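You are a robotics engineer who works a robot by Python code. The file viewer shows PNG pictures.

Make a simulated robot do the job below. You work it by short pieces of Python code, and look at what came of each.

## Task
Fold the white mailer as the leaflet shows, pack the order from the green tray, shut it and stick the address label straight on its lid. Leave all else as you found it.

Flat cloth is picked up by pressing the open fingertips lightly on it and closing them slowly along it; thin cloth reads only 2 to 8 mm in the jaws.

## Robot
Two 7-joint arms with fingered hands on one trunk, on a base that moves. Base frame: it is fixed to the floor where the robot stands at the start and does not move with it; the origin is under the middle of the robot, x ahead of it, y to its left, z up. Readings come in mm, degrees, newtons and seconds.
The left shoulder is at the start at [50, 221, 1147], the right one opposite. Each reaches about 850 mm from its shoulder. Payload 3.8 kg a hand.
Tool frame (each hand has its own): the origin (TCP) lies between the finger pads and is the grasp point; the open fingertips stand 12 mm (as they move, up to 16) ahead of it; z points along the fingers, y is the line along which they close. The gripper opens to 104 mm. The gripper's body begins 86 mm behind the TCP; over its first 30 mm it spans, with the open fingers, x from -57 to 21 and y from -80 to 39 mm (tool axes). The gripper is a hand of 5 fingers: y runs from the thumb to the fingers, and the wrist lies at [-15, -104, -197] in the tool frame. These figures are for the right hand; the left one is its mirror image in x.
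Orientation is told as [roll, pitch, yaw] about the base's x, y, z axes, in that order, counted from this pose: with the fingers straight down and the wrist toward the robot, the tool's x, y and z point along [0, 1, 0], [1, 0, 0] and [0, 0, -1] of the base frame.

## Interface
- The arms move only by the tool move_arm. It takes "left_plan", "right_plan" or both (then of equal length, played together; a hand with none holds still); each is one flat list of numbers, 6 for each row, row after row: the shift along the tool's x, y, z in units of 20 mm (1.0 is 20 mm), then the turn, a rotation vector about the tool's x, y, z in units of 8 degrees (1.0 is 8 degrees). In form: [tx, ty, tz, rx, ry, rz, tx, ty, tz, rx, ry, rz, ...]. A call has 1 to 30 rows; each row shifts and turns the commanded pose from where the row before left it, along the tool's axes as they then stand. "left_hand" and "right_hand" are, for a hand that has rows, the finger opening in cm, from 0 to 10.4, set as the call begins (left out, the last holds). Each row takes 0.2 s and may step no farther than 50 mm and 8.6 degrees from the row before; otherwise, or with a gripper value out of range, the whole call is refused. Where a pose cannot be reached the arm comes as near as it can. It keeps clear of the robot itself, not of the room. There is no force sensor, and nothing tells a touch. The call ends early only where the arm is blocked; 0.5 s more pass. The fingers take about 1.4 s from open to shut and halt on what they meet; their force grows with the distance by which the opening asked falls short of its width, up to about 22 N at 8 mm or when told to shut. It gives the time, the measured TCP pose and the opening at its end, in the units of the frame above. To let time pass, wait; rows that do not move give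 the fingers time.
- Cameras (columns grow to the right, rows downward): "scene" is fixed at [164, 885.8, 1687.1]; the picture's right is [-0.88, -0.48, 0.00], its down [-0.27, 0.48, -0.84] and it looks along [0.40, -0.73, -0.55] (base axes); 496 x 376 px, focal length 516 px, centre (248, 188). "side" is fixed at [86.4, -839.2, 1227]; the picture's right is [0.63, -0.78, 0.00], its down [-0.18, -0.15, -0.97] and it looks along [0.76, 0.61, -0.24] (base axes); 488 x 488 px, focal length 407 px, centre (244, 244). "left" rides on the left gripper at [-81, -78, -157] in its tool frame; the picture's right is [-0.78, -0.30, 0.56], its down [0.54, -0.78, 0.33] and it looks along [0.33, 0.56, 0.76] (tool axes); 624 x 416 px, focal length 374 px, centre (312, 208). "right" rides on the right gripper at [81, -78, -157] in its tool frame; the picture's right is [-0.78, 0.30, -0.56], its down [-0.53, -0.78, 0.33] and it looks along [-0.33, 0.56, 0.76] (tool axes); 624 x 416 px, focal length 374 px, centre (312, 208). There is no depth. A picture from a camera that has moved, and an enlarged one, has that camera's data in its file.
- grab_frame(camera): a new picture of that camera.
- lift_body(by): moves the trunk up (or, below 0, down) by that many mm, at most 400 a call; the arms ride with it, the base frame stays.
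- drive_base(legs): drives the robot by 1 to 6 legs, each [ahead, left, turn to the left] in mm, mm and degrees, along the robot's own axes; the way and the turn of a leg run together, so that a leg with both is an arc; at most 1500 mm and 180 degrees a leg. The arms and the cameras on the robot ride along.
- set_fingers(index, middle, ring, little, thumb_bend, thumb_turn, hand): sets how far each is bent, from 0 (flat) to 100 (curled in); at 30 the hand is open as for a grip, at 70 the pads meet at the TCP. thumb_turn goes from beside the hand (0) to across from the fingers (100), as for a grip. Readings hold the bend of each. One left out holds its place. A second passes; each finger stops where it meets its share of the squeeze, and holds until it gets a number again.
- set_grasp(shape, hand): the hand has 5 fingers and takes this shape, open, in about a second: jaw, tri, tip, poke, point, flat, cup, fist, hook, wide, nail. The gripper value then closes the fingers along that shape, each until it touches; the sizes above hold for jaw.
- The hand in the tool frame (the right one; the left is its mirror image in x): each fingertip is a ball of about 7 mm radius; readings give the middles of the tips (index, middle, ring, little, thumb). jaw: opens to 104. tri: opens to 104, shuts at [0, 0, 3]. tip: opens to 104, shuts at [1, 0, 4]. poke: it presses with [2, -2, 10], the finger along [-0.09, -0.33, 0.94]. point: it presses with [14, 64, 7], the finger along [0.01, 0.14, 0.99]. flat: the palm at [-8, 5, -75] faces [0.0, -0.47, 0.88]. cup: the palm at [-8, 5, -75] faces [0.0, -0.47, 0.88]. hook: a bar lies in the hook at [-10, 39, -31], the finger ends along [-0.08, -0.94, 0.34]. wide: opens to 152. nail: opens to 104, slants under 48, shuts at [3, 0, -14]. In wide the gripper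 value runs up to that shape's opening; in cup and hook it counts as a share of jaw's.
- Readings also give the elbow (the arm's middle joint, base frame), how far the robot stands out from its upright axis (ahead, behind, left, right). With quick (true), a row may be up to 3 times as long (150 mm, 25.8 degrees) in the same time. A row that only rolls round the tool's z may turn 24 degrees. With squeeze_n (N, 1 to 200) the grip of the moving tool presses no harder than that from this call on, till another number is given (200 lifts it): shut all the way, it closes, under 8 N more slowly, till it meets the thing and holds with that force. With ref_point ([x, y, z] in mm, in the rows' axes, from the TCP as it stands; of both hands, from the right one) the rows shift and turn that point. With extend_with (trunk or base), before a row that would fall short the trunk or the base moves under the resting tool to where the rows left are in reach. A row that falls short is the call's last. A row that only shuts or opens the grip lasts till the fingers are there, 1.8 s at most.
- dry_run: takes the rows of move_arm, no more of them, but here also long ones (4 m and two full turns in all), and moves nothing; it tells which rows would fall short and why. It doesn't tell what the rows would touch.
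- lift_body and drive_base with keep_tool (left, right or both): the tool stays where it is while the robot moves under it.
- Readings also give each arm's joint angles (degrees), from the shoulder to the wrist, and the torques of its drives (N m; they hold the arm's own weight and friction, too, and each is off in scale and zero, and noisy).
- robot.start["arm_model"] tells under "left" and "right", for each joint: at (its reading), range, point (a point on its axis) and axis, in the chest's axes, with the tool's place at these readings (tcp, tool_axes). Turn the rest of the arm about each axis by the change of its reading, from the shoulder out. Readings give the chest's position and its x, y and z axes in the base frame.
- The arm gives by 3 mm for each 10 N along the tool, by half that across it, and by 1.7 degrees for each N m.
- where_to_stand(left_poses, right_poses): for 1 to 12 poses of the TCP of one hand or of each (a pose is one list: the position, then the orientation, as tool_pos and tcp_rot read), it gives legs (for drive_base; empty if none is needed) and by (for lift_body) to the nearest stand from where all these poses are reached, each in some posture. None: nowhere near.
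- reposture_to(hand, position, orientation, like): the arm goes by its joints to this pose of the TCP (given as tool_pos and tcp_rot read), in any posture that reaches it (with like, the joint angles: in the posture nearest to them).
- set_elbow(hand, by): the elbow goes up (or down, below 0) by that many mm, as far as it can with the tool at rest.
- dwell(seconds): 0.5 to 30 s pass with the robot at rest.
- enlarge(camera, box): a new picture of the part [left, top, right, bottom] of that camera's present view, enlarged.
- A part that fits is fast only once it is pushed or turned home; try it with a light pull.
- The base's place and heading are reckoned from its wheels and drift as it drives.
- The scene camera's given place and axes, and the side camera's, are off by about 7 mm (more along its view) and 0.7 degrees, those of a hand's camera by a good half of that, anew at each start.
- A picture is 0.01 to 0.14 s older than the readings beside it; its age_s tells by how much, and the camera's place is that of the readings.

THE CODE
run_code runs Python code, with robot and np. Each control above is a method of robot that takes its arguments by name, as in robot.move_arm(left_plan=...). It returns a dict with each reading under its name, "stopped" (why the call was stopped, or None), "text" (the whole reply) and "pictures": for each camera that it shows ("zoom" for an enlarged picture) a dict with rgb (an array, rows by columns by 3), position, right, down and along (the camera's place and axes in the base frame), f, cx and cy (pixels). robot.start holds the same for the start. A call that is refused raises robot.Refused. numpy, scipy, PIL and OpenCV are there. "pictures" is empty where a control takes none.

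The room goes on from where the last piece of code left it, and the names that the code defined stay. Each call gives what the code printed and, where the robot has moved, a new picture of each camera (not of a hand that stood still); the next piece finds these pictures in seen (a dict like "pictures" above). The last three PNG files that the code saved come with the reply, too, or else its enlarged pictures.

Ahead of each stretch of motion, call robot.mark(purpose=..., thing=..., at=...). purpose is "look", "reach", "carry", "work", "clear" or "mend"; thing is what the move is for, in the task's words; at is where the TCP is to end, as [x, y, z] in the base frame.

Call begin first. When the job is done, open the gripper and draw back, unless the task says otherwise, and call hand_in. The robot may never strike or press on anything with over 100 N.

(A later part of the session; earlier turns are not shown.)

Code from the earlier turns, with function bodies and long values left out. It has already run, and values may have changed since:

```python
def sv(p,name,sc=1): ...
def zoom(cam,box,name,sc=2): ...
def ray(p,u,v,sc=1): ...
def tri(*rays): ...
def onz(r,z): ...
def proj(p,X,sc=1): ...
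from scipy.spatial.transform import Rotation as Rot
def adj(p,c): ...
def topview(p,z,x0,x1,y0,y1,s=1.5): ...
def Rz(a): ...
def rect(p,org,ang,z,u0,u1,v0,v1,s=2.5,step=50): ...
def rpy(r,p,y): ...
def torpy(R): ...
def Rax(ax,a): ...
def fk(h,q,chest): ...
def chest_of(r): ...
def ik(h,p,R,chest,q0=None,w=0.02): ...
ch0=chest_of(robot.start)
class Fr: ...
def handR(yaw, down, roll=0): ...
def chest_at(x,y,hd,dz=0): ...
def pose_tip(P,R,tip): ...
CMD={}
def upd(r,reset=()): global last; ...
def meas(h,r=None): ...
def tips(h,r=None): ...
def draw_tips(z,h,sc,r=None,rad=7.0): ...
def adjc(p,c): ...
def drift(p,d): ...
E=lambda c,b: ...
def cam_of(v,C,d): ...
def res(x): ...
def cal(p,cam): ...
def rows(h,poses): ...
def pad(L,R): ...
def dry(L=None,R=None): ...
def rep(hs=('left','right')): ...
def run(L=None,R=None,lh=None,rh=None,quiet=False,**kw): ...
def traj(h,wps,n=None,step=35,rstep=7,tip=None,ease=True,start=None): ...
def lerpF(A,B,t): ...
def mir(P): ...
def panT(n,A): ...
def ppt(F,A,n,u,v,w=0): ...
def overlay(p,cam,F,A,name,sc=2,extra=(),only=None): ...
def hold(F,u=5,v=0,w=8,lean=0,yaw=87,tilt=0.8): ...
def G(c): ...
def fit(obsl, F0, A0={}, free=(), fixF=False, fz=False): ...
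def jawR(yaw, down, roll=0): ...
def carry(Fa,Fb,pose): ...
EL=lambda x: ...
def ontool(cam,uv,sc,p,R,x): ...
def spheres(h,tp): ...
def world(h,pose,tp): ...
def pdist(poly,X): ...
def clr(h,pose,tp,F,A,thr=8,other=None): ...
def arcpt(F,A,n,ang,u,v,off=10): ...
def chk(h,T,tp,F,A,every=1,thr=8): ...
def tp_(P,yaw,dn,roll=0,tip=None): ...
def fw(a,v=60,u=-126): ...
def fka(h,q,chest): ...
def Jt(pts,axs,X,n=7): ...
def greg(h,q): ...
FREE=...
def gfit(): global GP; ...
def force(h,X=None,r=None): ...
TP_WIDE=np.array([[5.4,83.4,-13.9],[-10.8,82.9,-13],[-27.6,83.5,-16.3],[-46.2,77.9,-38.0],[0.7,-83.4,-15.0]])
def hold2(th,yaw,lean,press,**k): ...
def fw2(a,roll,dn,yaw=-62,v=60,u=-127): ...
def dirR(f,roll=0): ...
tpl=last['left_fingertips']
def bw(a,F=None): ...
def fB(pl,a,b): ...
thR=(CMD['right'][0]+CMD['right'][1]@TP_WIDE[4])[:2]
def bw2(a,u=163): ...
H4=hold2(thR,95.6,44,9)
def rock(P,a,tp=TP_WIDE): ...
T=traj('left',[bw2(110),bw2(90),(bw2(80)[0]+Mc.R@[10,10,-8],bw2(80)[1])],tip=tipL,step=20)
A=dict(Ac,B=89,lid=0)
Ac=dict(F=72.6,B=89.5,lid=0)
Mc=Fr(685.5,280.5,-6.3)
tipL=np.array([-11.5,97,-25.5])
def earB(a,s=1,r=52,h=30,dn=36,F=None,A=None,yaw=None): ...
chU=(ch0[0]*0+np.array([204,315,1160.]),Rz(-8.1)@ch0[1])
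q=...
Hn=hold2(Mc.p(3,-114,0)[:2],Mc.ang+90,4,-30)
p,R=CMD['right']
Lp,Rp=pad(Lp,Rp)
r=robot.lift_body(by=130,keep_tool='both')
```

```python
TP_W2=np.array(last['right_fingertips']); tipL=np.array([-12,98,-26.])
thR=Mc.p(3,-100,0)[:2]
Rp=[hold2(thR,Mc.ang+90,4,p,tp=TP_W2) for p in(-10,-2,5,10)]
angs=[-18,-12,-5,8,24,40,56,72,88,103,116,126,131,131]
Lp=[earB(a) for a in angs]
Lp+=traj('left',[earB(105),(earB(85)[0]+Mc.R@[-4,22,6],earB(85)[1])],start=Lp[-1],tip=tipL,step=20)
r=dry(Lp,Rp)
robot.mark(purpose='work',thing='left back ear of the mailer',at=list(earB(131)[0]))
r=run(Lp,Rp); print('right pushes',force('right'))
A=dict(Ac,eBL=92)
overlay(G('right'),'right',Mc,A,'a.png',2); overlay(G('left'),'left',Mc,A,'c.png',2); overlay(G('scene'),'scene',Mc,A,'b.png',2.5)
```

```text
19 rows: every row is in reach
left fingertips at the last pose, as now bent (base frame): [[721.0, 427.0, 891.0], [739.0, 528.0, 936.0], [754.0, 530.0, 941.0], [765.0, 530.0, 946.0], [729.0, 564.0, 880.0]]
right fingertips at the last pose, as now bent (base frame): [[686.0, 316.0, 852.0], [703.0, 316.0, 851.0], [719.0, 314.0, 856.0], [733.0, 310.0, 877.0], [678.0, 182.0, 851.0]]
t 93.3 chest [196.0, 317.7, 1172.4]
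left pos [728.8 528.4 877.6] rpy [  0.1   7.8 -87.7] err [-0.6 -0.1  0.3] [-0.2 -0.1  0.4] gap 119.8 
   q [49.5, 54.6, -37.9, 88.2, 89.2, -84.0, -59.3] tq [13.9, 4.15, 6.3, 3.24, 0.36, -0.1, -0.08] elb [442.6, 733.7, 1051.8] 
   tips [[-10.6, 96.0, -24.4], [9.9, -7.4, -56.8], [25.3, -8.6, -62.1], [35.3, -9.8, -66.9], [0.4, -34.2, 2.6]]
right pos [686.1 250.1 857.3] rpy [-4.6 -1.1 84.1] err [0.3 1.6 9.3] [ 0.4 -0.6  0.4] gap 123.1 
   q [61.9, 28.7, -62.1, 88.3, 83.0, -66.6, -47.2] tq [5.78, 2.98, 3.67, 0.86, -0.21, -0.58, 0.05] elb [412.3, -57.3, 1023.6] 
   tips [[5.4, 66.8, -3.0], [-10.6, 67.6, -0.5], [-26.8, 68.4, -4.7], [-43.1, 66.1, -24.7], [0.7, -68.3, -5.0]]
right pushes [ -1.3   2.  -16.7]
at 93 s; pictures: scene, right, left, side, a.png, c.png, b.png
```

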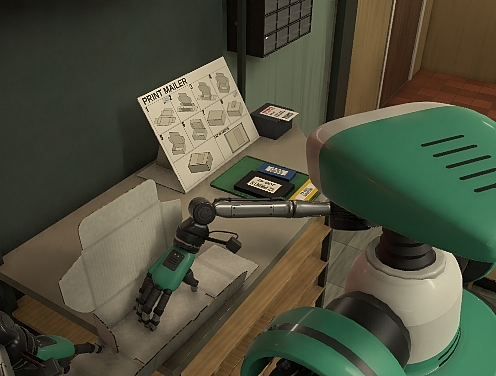

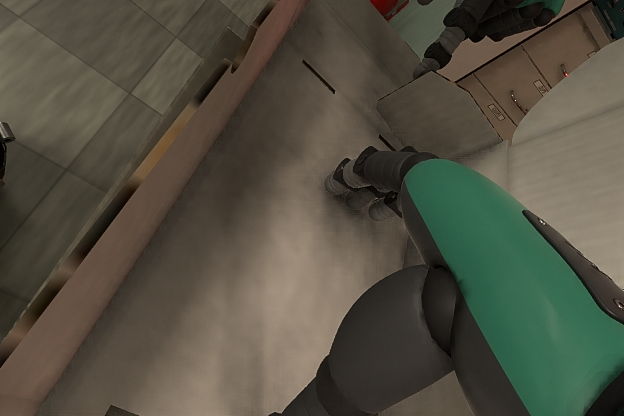

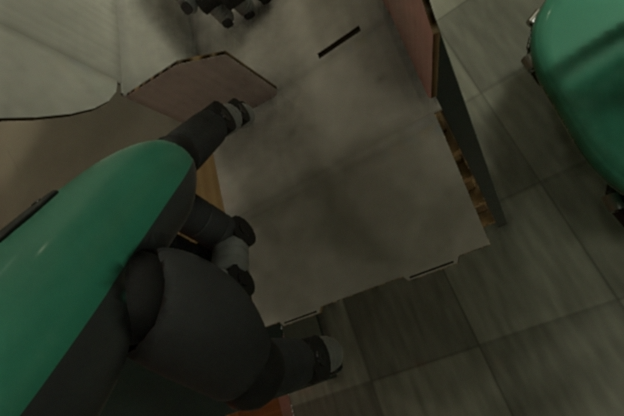

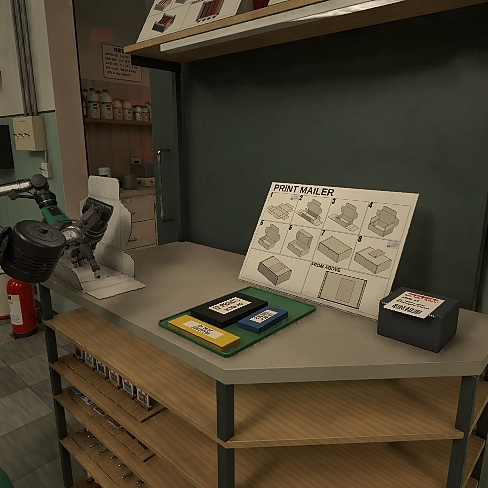

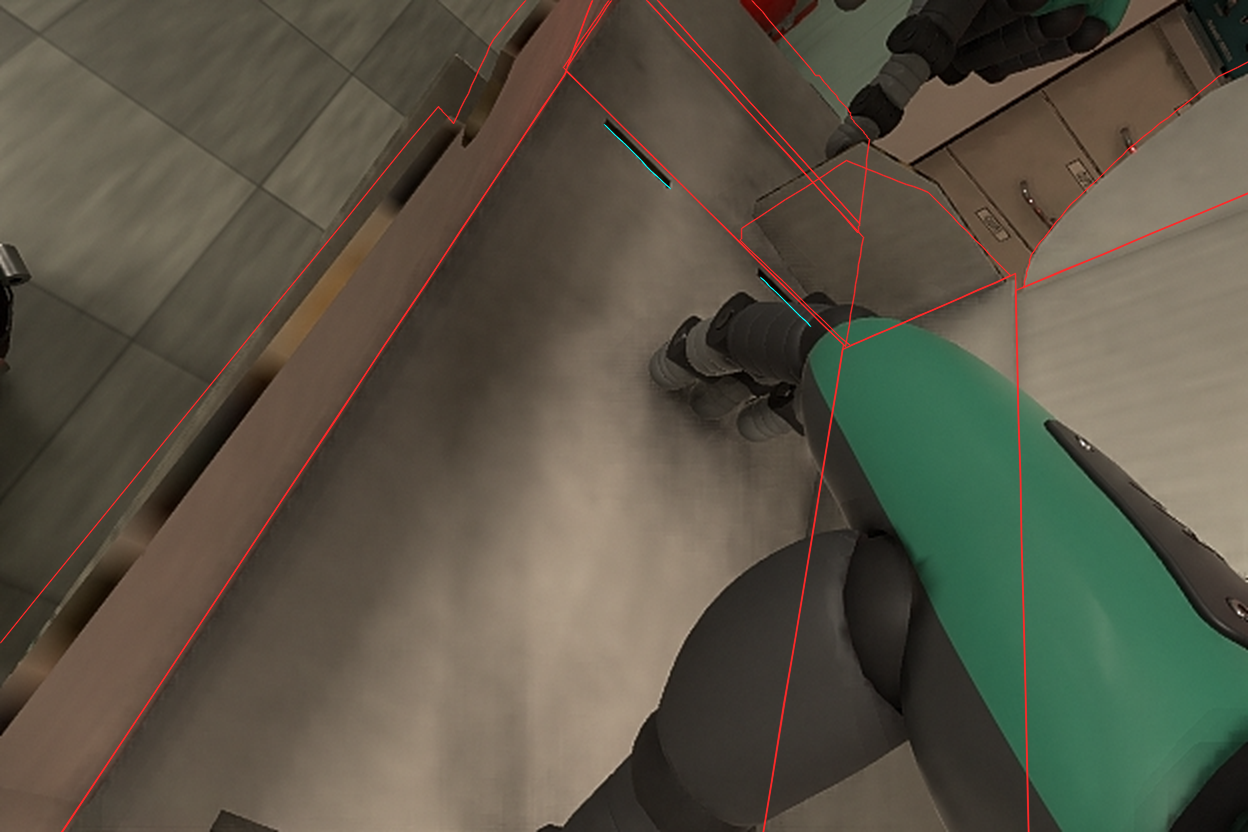

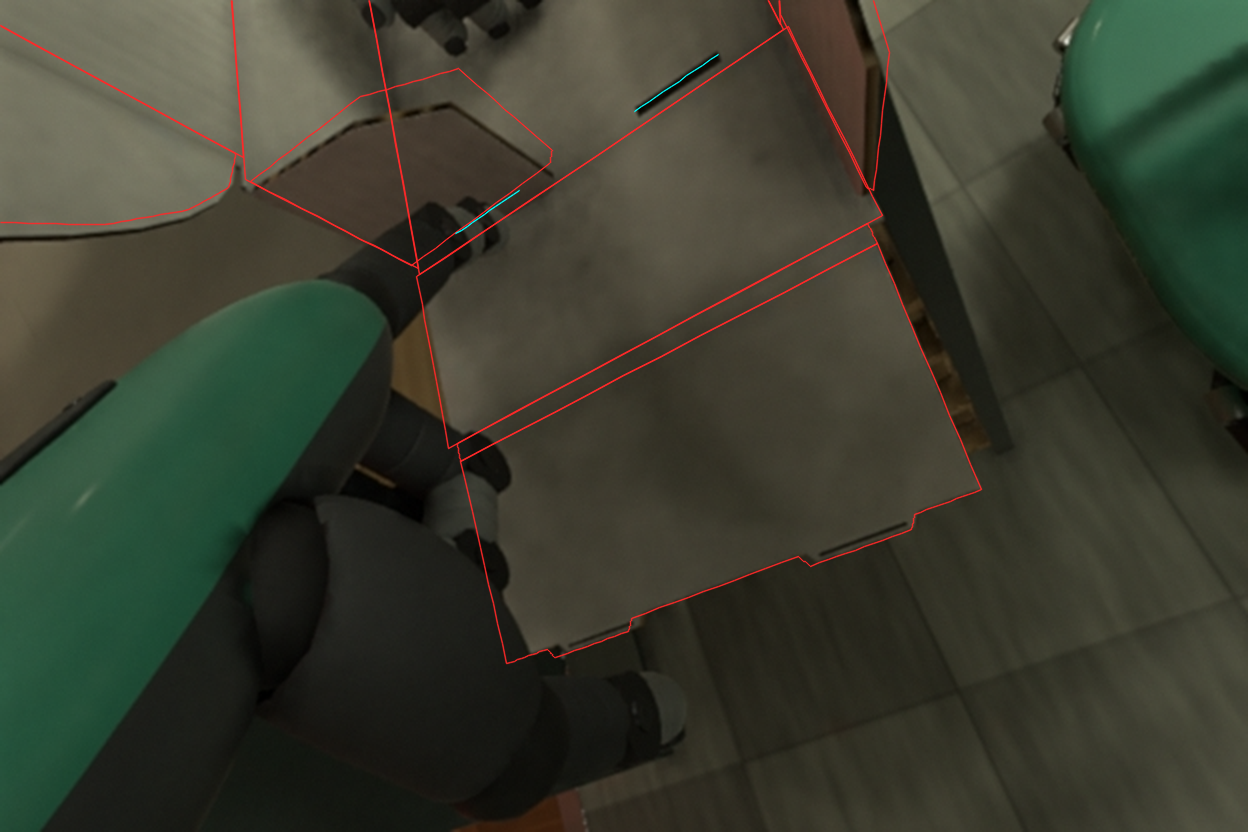

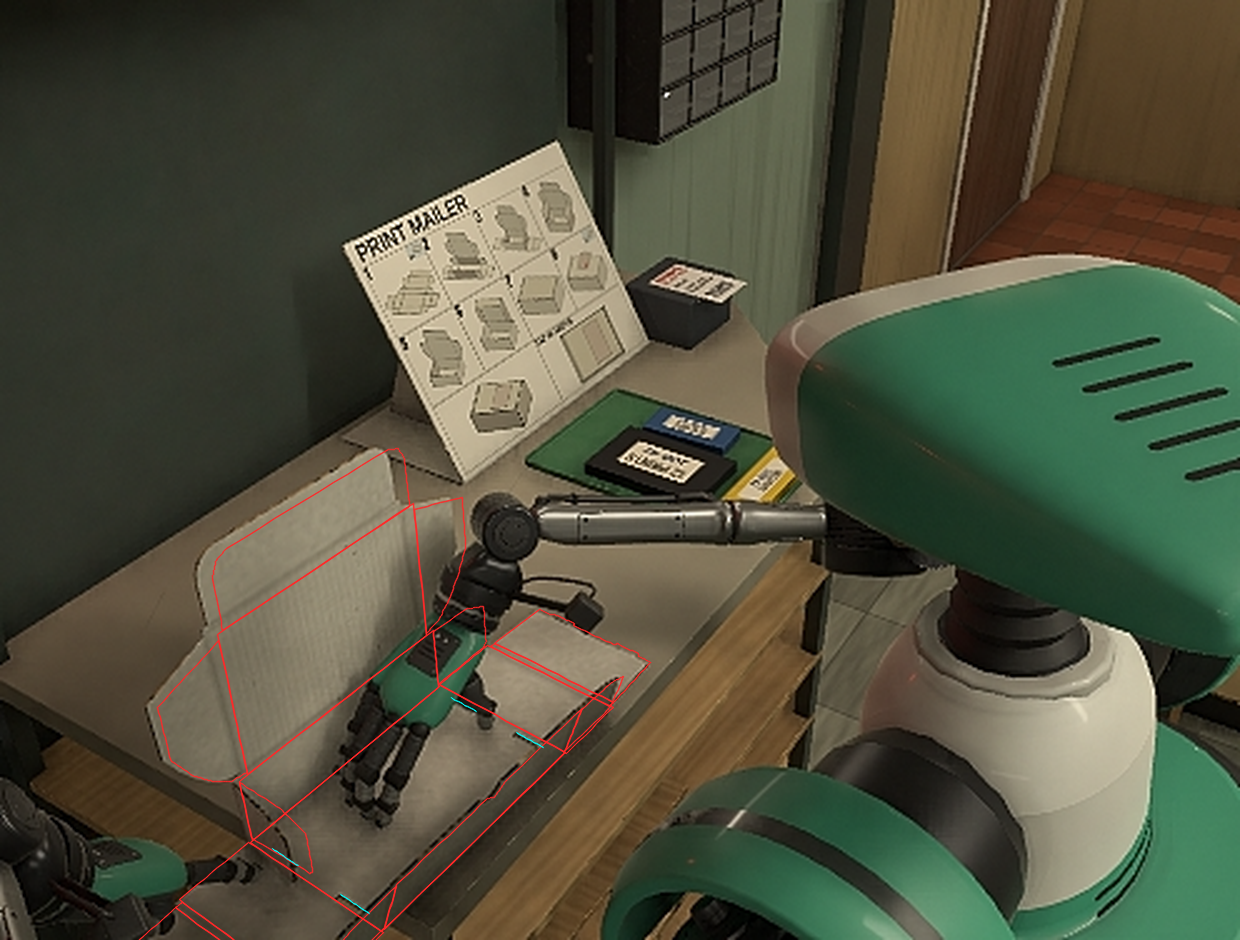

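```python
Ac=dict(F=76,B=87,lid=0,eBL=84); ch=chest_of(last)
def fw3(a,h=46,v=72,yaw=-66,roll=-20):
    return tp_(ppt(Mc,{'F':a},'F',-74.5-h,v,-10),yaw,np.interp(a,[70,135],[28,38]),roll)
def earF(a,s=1,r=52,h=30,dn=36,F=None,A=None):
    F=F or Mc; n='eF'+('L' if s>0 else 'R'); B=dict(A or Ac); B[n]=a
    y=np.interp(a,[-20,0,60,140],[-66,-66,-70,-84])
    return pose_tip(ppt(F,B,n,-74.5-h,s*(113.5+r),-10),handR(F.ang+s*y,dn,0),tipL*[s,1,1])
oth=world('right',meas('right'),last['right_fingertips']); q=last['left_joint angles']
for a in(62,76,90,105,120,132):
    P=fw3(a); q,e,pts=ik('left',*P,ch,q); A=dict(Ac,F=max(a,76)); print(a,round(e),q.round(0),clr('left',P,tpl,Mc,A,6,oth),[c for c in clr('right',meas('right'),last['right_fingertips'],Mc,A,6) if c[0]=='F'])
A1=dict(Ac,F=88)
for a in(-20,0,30,60,90,120,138):
    P=earF(a,A=A1); q,e,pts=ik('left',*P,ch,q); A=dict(A1,eFL=max(a,0)); print(a,round(e),q.round(0),clr('left',P,tpl,Mc,A,6,oth))
Lp=traj('left',[tp_(Mc.p(-30,175,92),-78,30,-10),tp_(Mc.p(-105,135,98),-68,26,-18),tp_(Mc.p(-116,88,60),-66,28,-20),fw3(66)],tip=tipL,step=28)
chk('left',Lp,tpl,Mc,Ac)
angs=[78,90,102,113,122,129,133,133,133]; Arc=[fw3(a) for a in angs]
r=dry(Lp+Arc)
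```

```text
62 0 [ 33.  87. -50. 133.  95. -41.  -9.] ['eFL:little -3'] []
76 0 [ 35.  85. -49. 131.  95. -44.  -7.] ['F:index 2', 'F:index_tip 2', 'eFL:ring -2', 'eFL:little -7'] []
90 0 [ 38.  82. -48. 130.  94. -50.  -5.] ['F:index 3', 'F:index_tip 2', 'eFL:ring 4', 'eFL:little -2'] []
105 0 [ 41.  78. -48. 127.  92. -56.  -2.] ['F:index 5', 'F:index_tip 1', 'eFL:little 4'] []
120 0 [ 43.  74. -48. 124.  90. -61.  -1.] ['F:index_tip 1'] []
132 0 [ 45.  71. -48. 122.  89. -65.  -0.] ['F:index_tip 1'] []
-20 0 [ 43.  94. -55. 127. 100. -49. -38.] []
0 0 [ 44.  91. -54. 123. 101. -52. -40.] ['eFL:index 2', 'eFL:index_tip 1']
30 0 [ 47.  84. -53. 116.  99. -58. -42.] ['eFL:index 5', 'eFL:index_tip 2']
60 0 [ 50.  77. -53. 111.  97. -63. -42.] ['eFL:index_tip 2']
90 0 [ 53.  69. -54. 106.  95. -68. -45.] ['eFL:index_tip 2']
120 0 [ 56.  63. -55. 104.  94. -71. -47.] ['eFL:index 6', 'eFL:index_tip 2']
138 0 [ 57.  61. -55. 104.  93. -72. -48.] ['eFL:index 4', 'eFL:index_tip 1']
10 ['eFL:ring 5', 'eFL:little -4']
20 rows: every row is in reach
left fingertips at the last pose, as now bent (base frame): [[643.0, 360.0, 894.0], [614.0, 456.0, 938.0], [626.0, 467.0, 939.0], [636.0, 473.0, 941.0], [572.0, 474.0, 889.0]]
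at 93 s; pictures: scene, side
```

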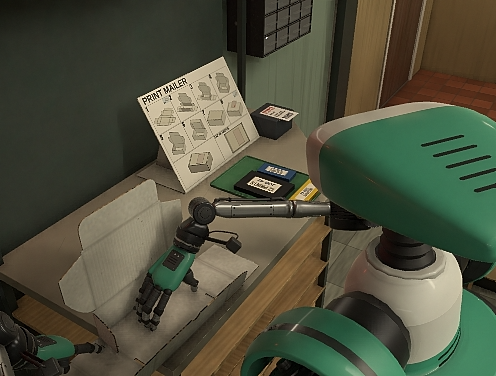

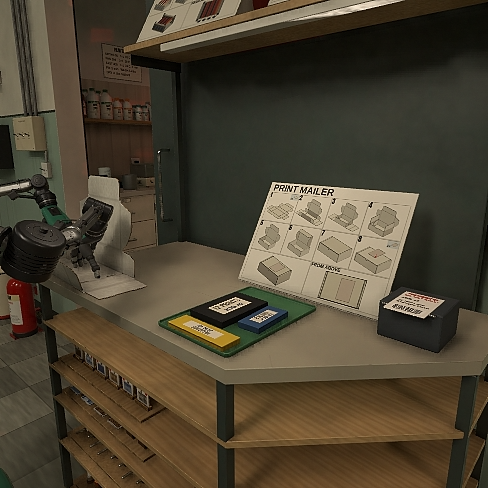

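```python
def fw3(a,h=46,v=74,roll=-20):
    return tp_(ppt(Mc,{'F':a},'F',-74.5-h,v,-9),np.interp(a,[70,110],[-60,-66]),np.interp(a,[70,135],[35,38]),roll)
def dryc(h,W):
    p,R=CMD[h]; out=[]
    for q,S in W:
        out+=list(R.T@(q-p)/20)+list(np.degrees(Rot.from_matrix(R.T@S).as_rotvec())/8); p,R=q,S
    r=robot.dry_run(**{h+'_plan':[float(a) for a in out]}); print(r['text'].split('\n')[0])
for a in(64,76,90,105,120,132):
    P=fw3(a); A=dict(Ac,F=max(a,76)); print(a,clr('left',P,tpl,Mc,A,6,oth))
Lp=traj('left',[tp_(Mc.p(-30,175,92),-76,33,-10),tp_(Mc.p(-100,135,98),-64,34,-18),tp_(Mc.p(-114,88,60),-60,35,-20),fw3(66)],tip=tipL,step=28)
chk('left',Lp,tpl,Mc,Ac)
HL=(Mc.p(-10,70,20),Mc.R@rpy(0,0,-90))
dryc('left',[Lp[3],Lp[6],Lp[-1],fw3(100),fw3(133),fw3(80),earF(-20,A=A1),earF(60,A=A1),earF(138,A=A1),(Mc.p(-10,120,120),Mc.R@rpy(0,0,-90)),HL])
```

```text
64 []
76 ['F:index 1', 'F:index_tip 1', 'eFL:little 3']
90 ['F:index 2', 'F:index_tip 1', 'eFL:little 5']
105 ['F:index 4', 'F:index_tip 0']
120 ['F:index 5', 'F:index_tip 0']
132 ['F:index 6', 'F:index_tip -0']
10 ['eFL:little 6']
every row is in reach
at 93 s; pictures: scene, side
```

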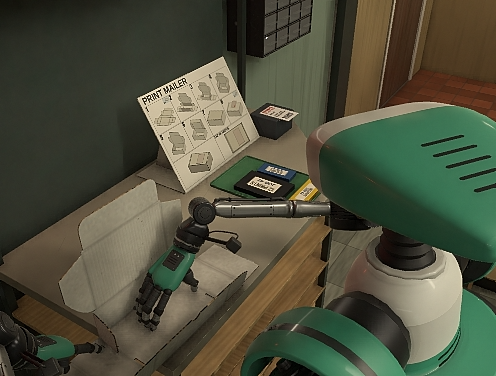

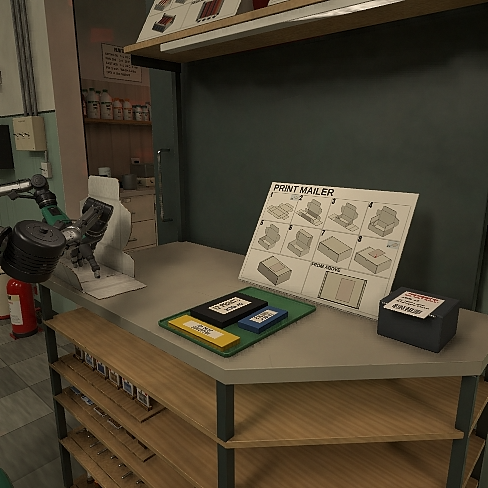

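```python
angs=[78,90,102,113,122,129,133,133]; Arc=[fw3(a) for a in angs]
robot.mark(purpose='work',thing='front wall of the mailer',at=list(Arc[-1][0]))
r=run(Lp+Arc); print('left pushes',force('left',tipL),'right pushes',force('right'),Mc.inv(tips('left'))[0])
A=dict(Ac,F=128)
overlay(G('right'),'right',Mc,A,'a.png',2); overlay(G('left'),'left',Mc,A,'c.png',2)
```

```text
t 97.6 chest [196.0, 316.7, 1171.8]
left pos [589.4 446.1 885.6] rpy [-16.2  10.7 -57.1] err [-2.5 -0.7  1.6] [-0.5 -0.1 -0.5] gap 119.8 
   q [31.4, 65.4, -31.6, 121.8, 85.4, -72.6, -1.6] tq [9.34, 5.07, 6.54, 1.5, -0.46, 0.71, 0.12] elb [383.5, 777.2, 1051.6] 
   tips [[-12.9, 96.7, -24.6], [9.9, -7.4, -56.8], [25.3, -8.6, -62.1], [35.3, -9.8, -66.9], [0.4, -34.2, 2.6]]
left pushes [ 4.  -0.9 -1.4] right pushes [ -2.8   2.3 -16.3] [-54.7  73.   41.4]
at 98 s; pictures: scene, left, side, a.png, c.png
```

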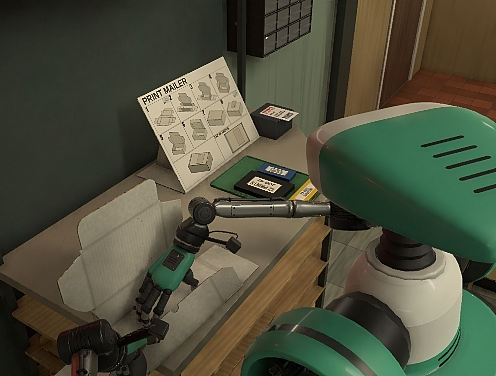

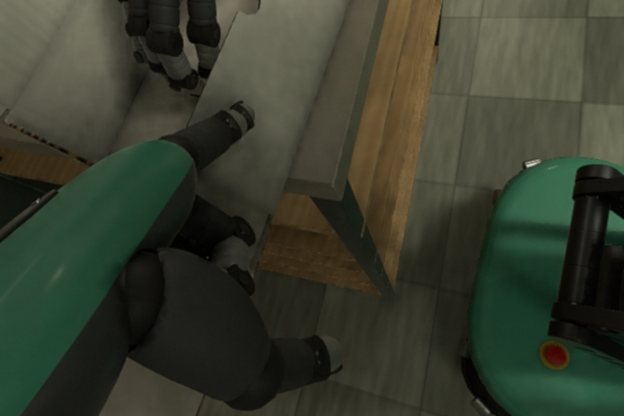

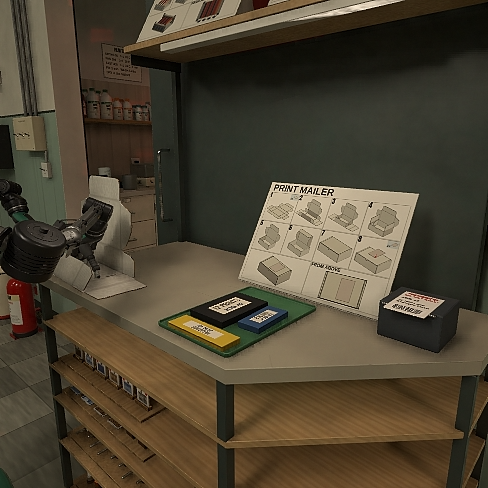

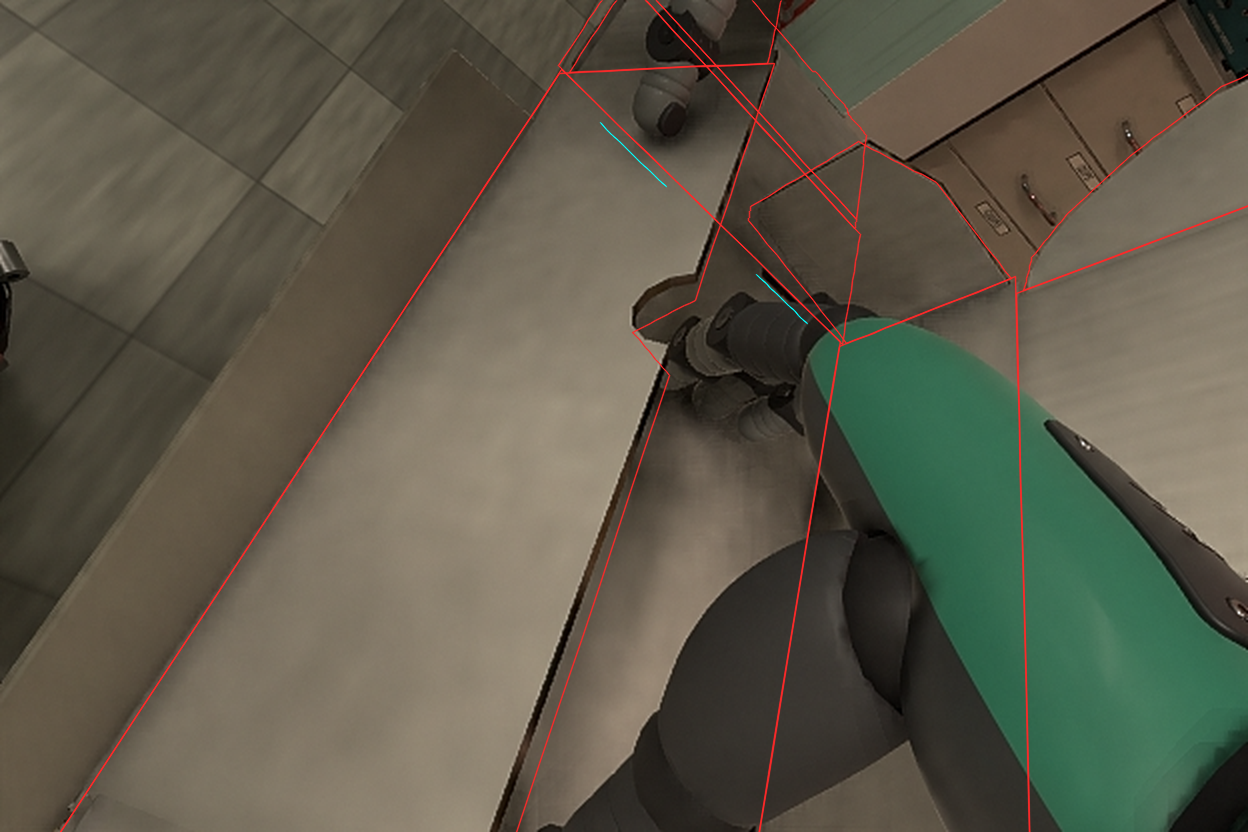

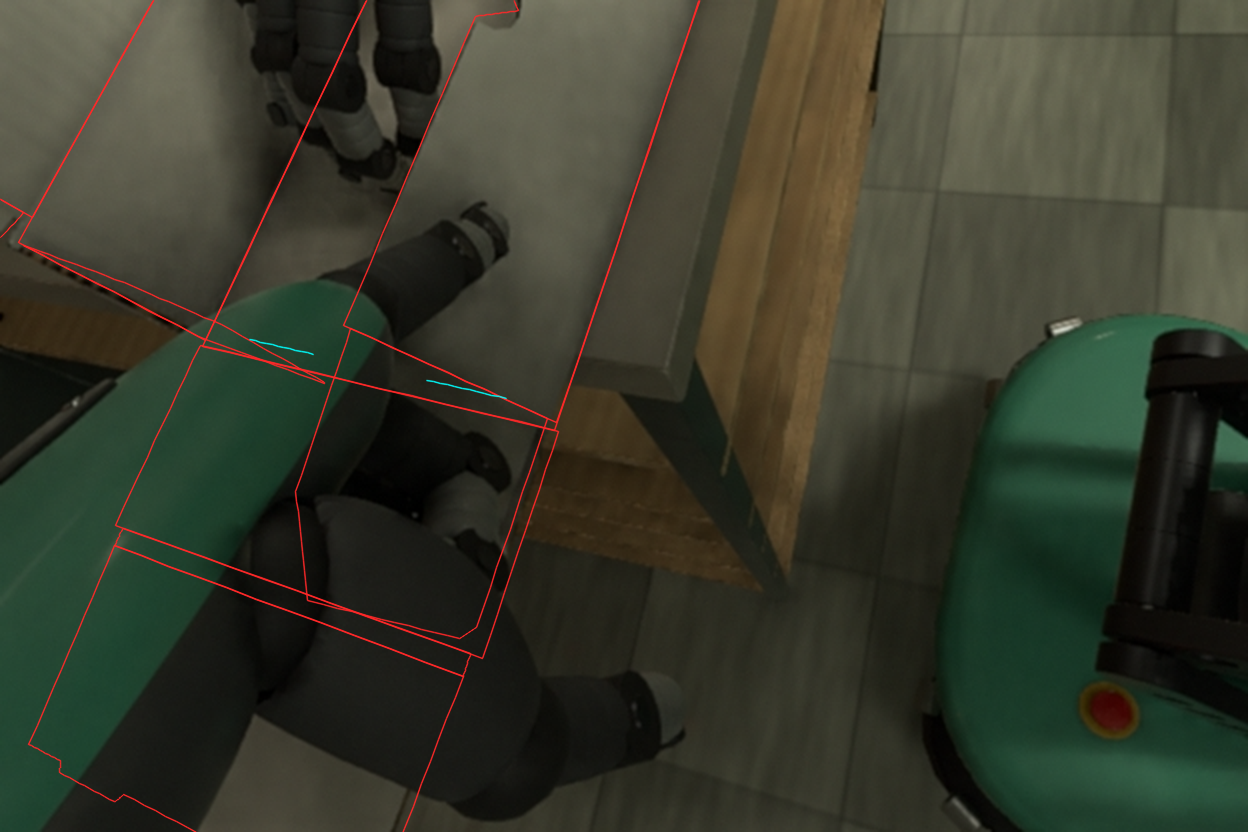

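```python
A1=dict(Ac,F=88)
Lp=traj('left',[fw3(105),fw3(80,v=95),earF(-22,A=A1)],tip=tipL,step=20)
chk('left',Lp[3:],tpl,Mc,A1)
robot.mark(purpose='reach',thing='left front ear of the mailer',at=list(Lp[-1][0]))
r=run(Lp)
overlay(G('right'),'right',Mc,A1,'a.png',2); overlay(G('left'),'left',Mc,A1,'c.png',2)
```

```text
t 99.7 chest [196.3, 316.4, 1173.0]
left pos [580.9 548.2 869.7] rpy [  0.    8.1 -72.3] err [ 0.9 -0.3 -0.1] [ 0.1  0.  -0. ] gap 120.8 
   q [16.0, 98.3, -29.0, 127.0, 103.9, -45.2, -39.5] tq [6.86, 7.27, 6.04, 0.79, 0.05, 0.0, -0.09] elb [332.0, 813.8, 1196.6] 
   tips [[-10.9, 96.8, -26.2], [9.9, -7.4, -56.8], [25.3, -8.6, -62.1], [35.3, -9.8, -66.9], [0.4, -34.2, 2.6]]
at 100 s; pictures: scene, left, side, a.png, c.png
```

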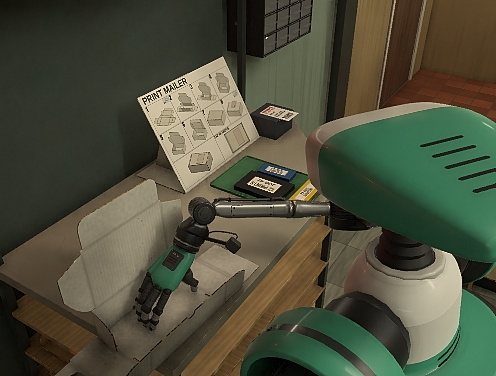

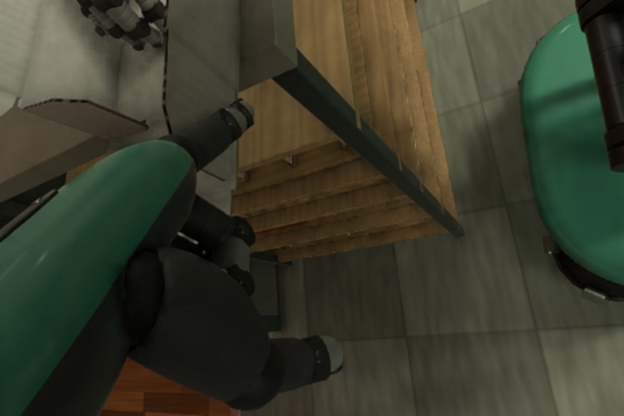

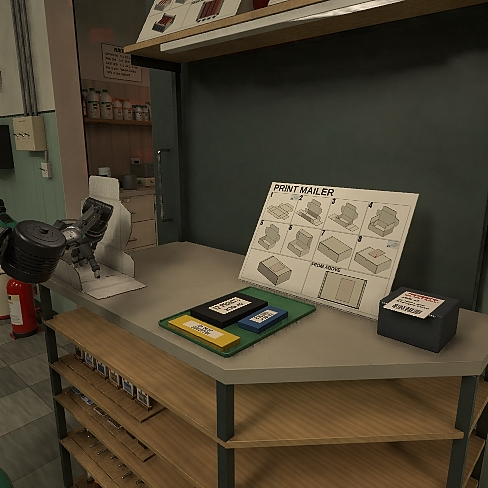

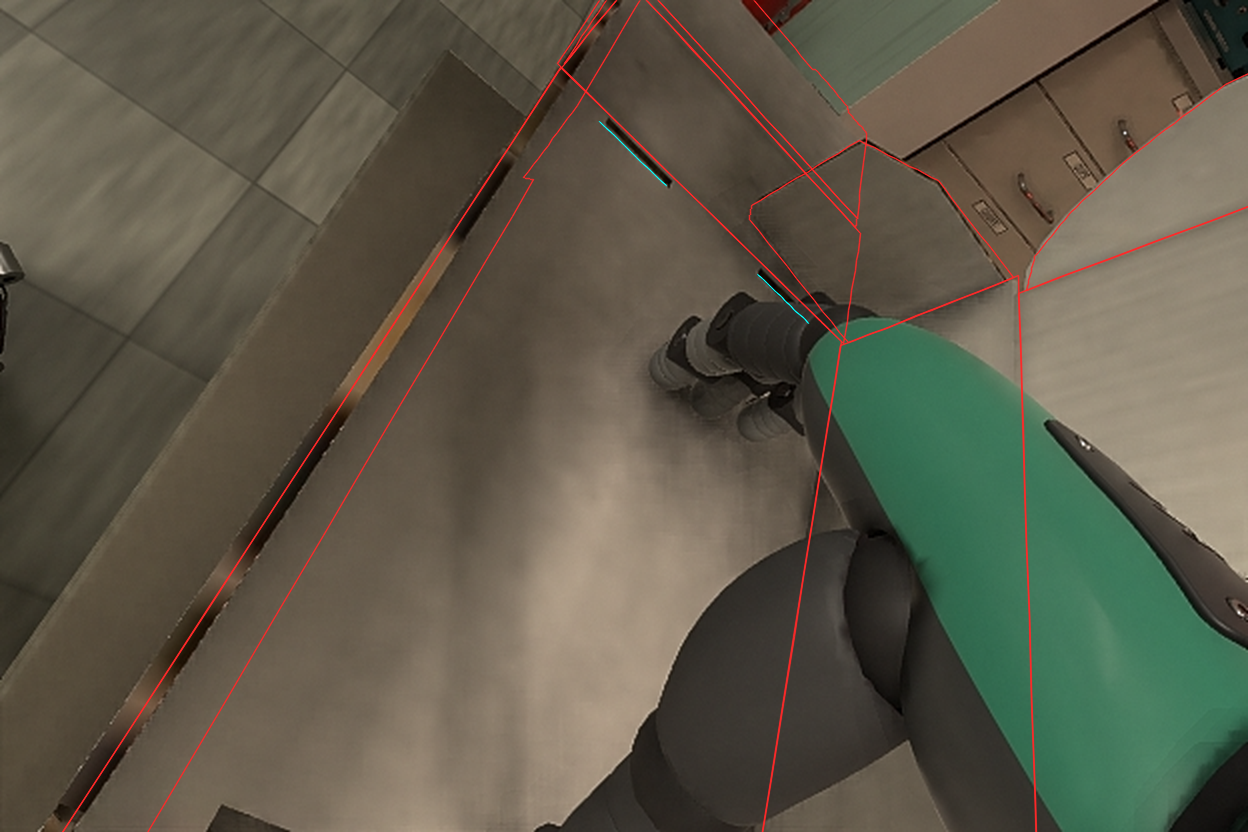

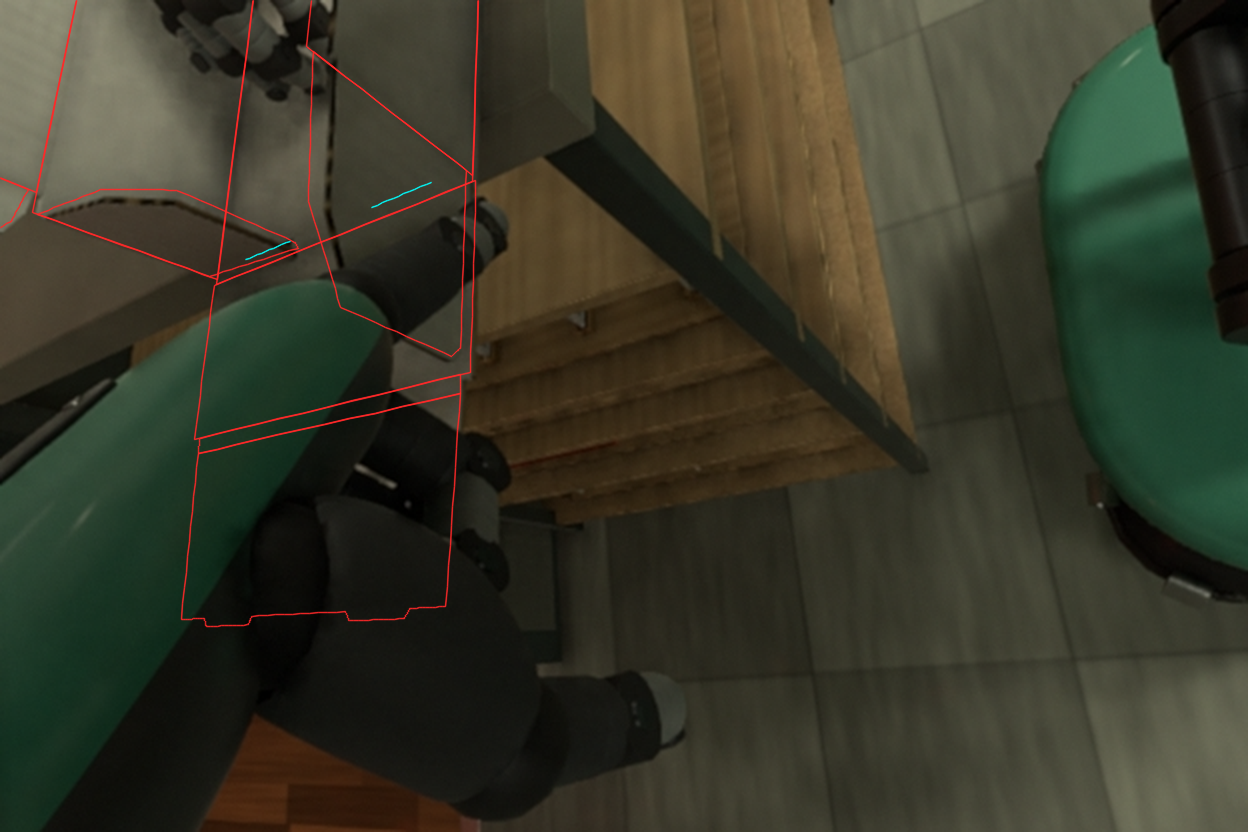

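```python
A1=dict(Ac,F=89)
print([c for c in clr('right',meas('right'),last['right_fingertips'],Mc,dict(Ac,F=137),8) if c[0]=='F'])
L1=traj('left',[fw3(76,v=100),fw3(98,v=80),fw3(120),fw3(134),fw3(141)],tip=tipL,step=19)+[fw3(141)]
L1+=traj('left',[fw3(112),fw3(84,v=95),earF(-20,A=A1)],tip=tipL,step=22,start=L1[-1])
angs=[-4,12,28,44,60,76,92,107,120,131,138,138]
L2=[earF(a,A=A1) for a in angs]
e=earF(92,A=A1); L2+=traj('left',[earF(112,A=A1),(e[0]+Mc.R@[4,24,10],e[1])],start=L2[-1],tip=tipL,step=20)
dryc('left',L1[::3]+L2[::2]+[(Mc.p(-10,120,120),Mc.R@rpy(0,0,-90)),HL])
robot.mark(purpose='work',thing='front wall of the mailer',at=list(fw3(141)[0]))
r=run(L1); overlay(G('right'),'right',Mc,A1,'b.png',2)
```

```text
['F:index 7', 'F:thumb 8']
every row is in reach
t 103.7 chest [196.2, 316.5, 1173.0]
left pos [583.1 548.1 872.2] rpy [  0.1   7.8 -72.2] err [ 0.9 -1.1  1.8] [-0.1 -0.1  0.1] gap 120.0 
   q [12.5, 99.2, -25.9, 126.7, 105.3, -44.2, -40.3] tq [7.5, 8.23, 5.73, 0.05, 0.07, 0.09, -0.08] elb [335.6, 813.0, 1204.6] 
   tips [[-11.7, 95.9, -25.2], [9.9, -7.4, -56.8], [25.3, -8.6, -62.1], [35.3, -9.8, -66.9], [0.4, -34.2, 2.6]]
at 104 s; pictures: scene, side, b.png
```

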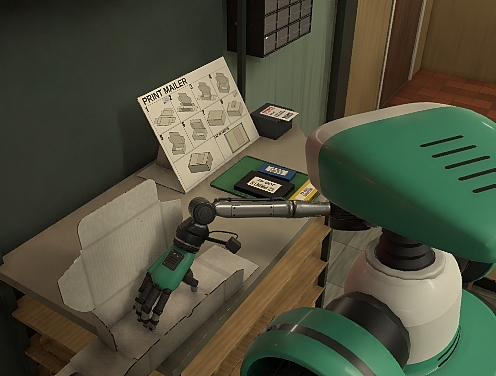

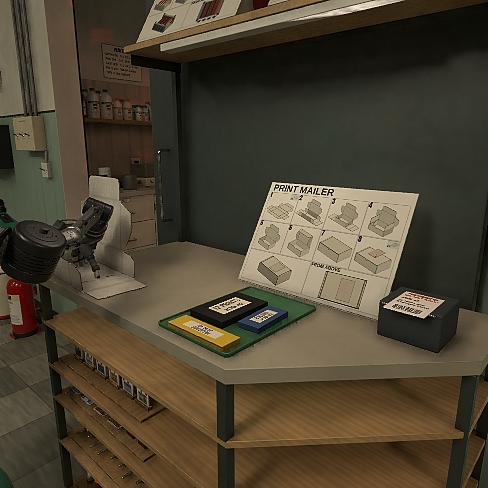

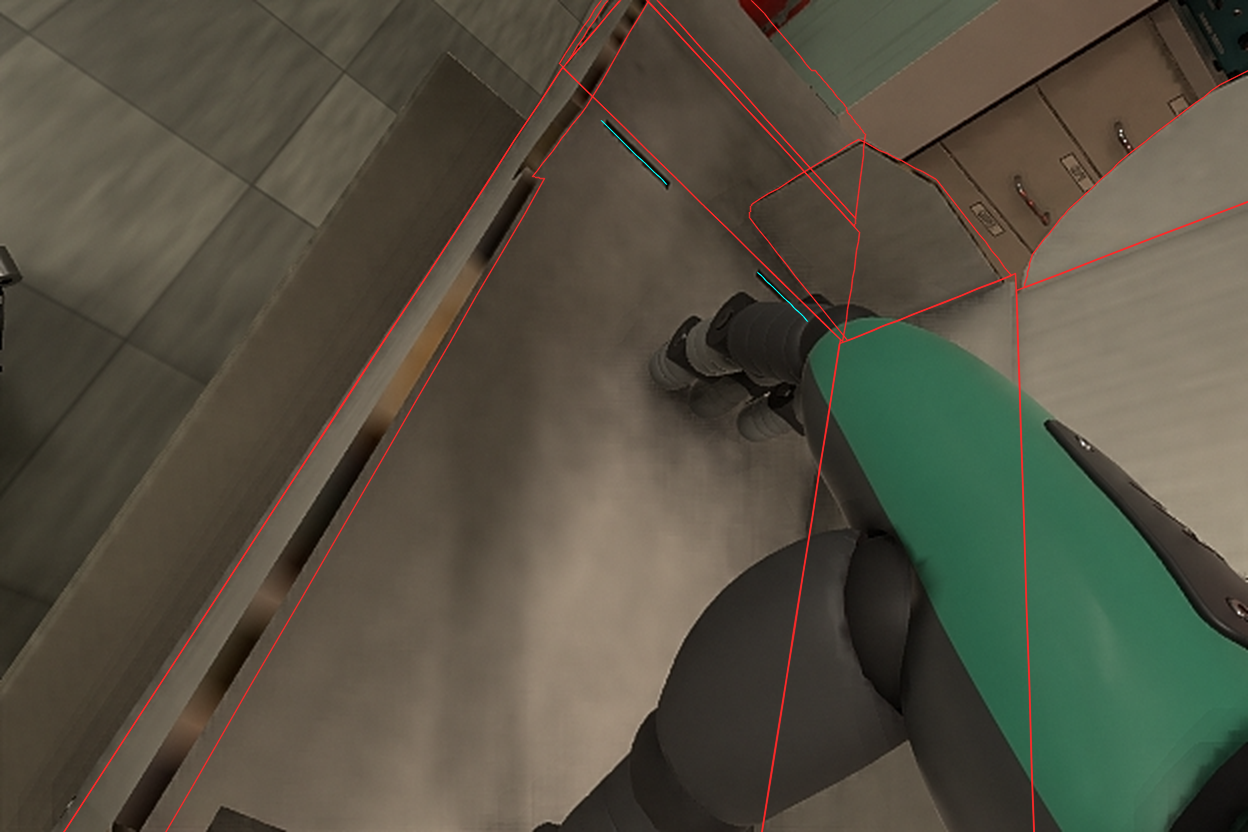

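```python
Ac['F']=88
robot.mark(purpose='work',thing='left front ear of the mailer',at=list(earF(138,A=A1)[0]))
r=run(L2); A=dict(Ac,eFL=90)
overlay(G('right'),'right',Mc,A,'a.png',2); overlay(G('left'),'left',Mc,A,'c.png',2); overlay(G('scene'),'scene',Mc,A,'b.png',2.5)
```

```text
t 107.6 chest [196.3, 316.5, 1173.0]
left pos [681.5 529.6 882.7] rpy [  0.1   7.8 -81.7] err [0.9 0.9 0.9] [-0.2 -0.1  0.2] gap 122.7 
   q [35.2, 61.2, -26.7, 103.6, 88.1, -80.6, -48.4] tq [11.72, 5.04, 5.82, 2.8, 0.23, -0.01, -0.1] elb [399.2, 759.2, 1045.9] 
   tips [[-11.8, 99.0, -27.7], [9.9, -7.4, -56.8], [25.3, -8.6, -62.1], [35.3, -9.8, -66.9], [0.4, -34.2, 2.6]]
at 108 s; pictures: scene, left, side, a.png, c.png, b.png
```

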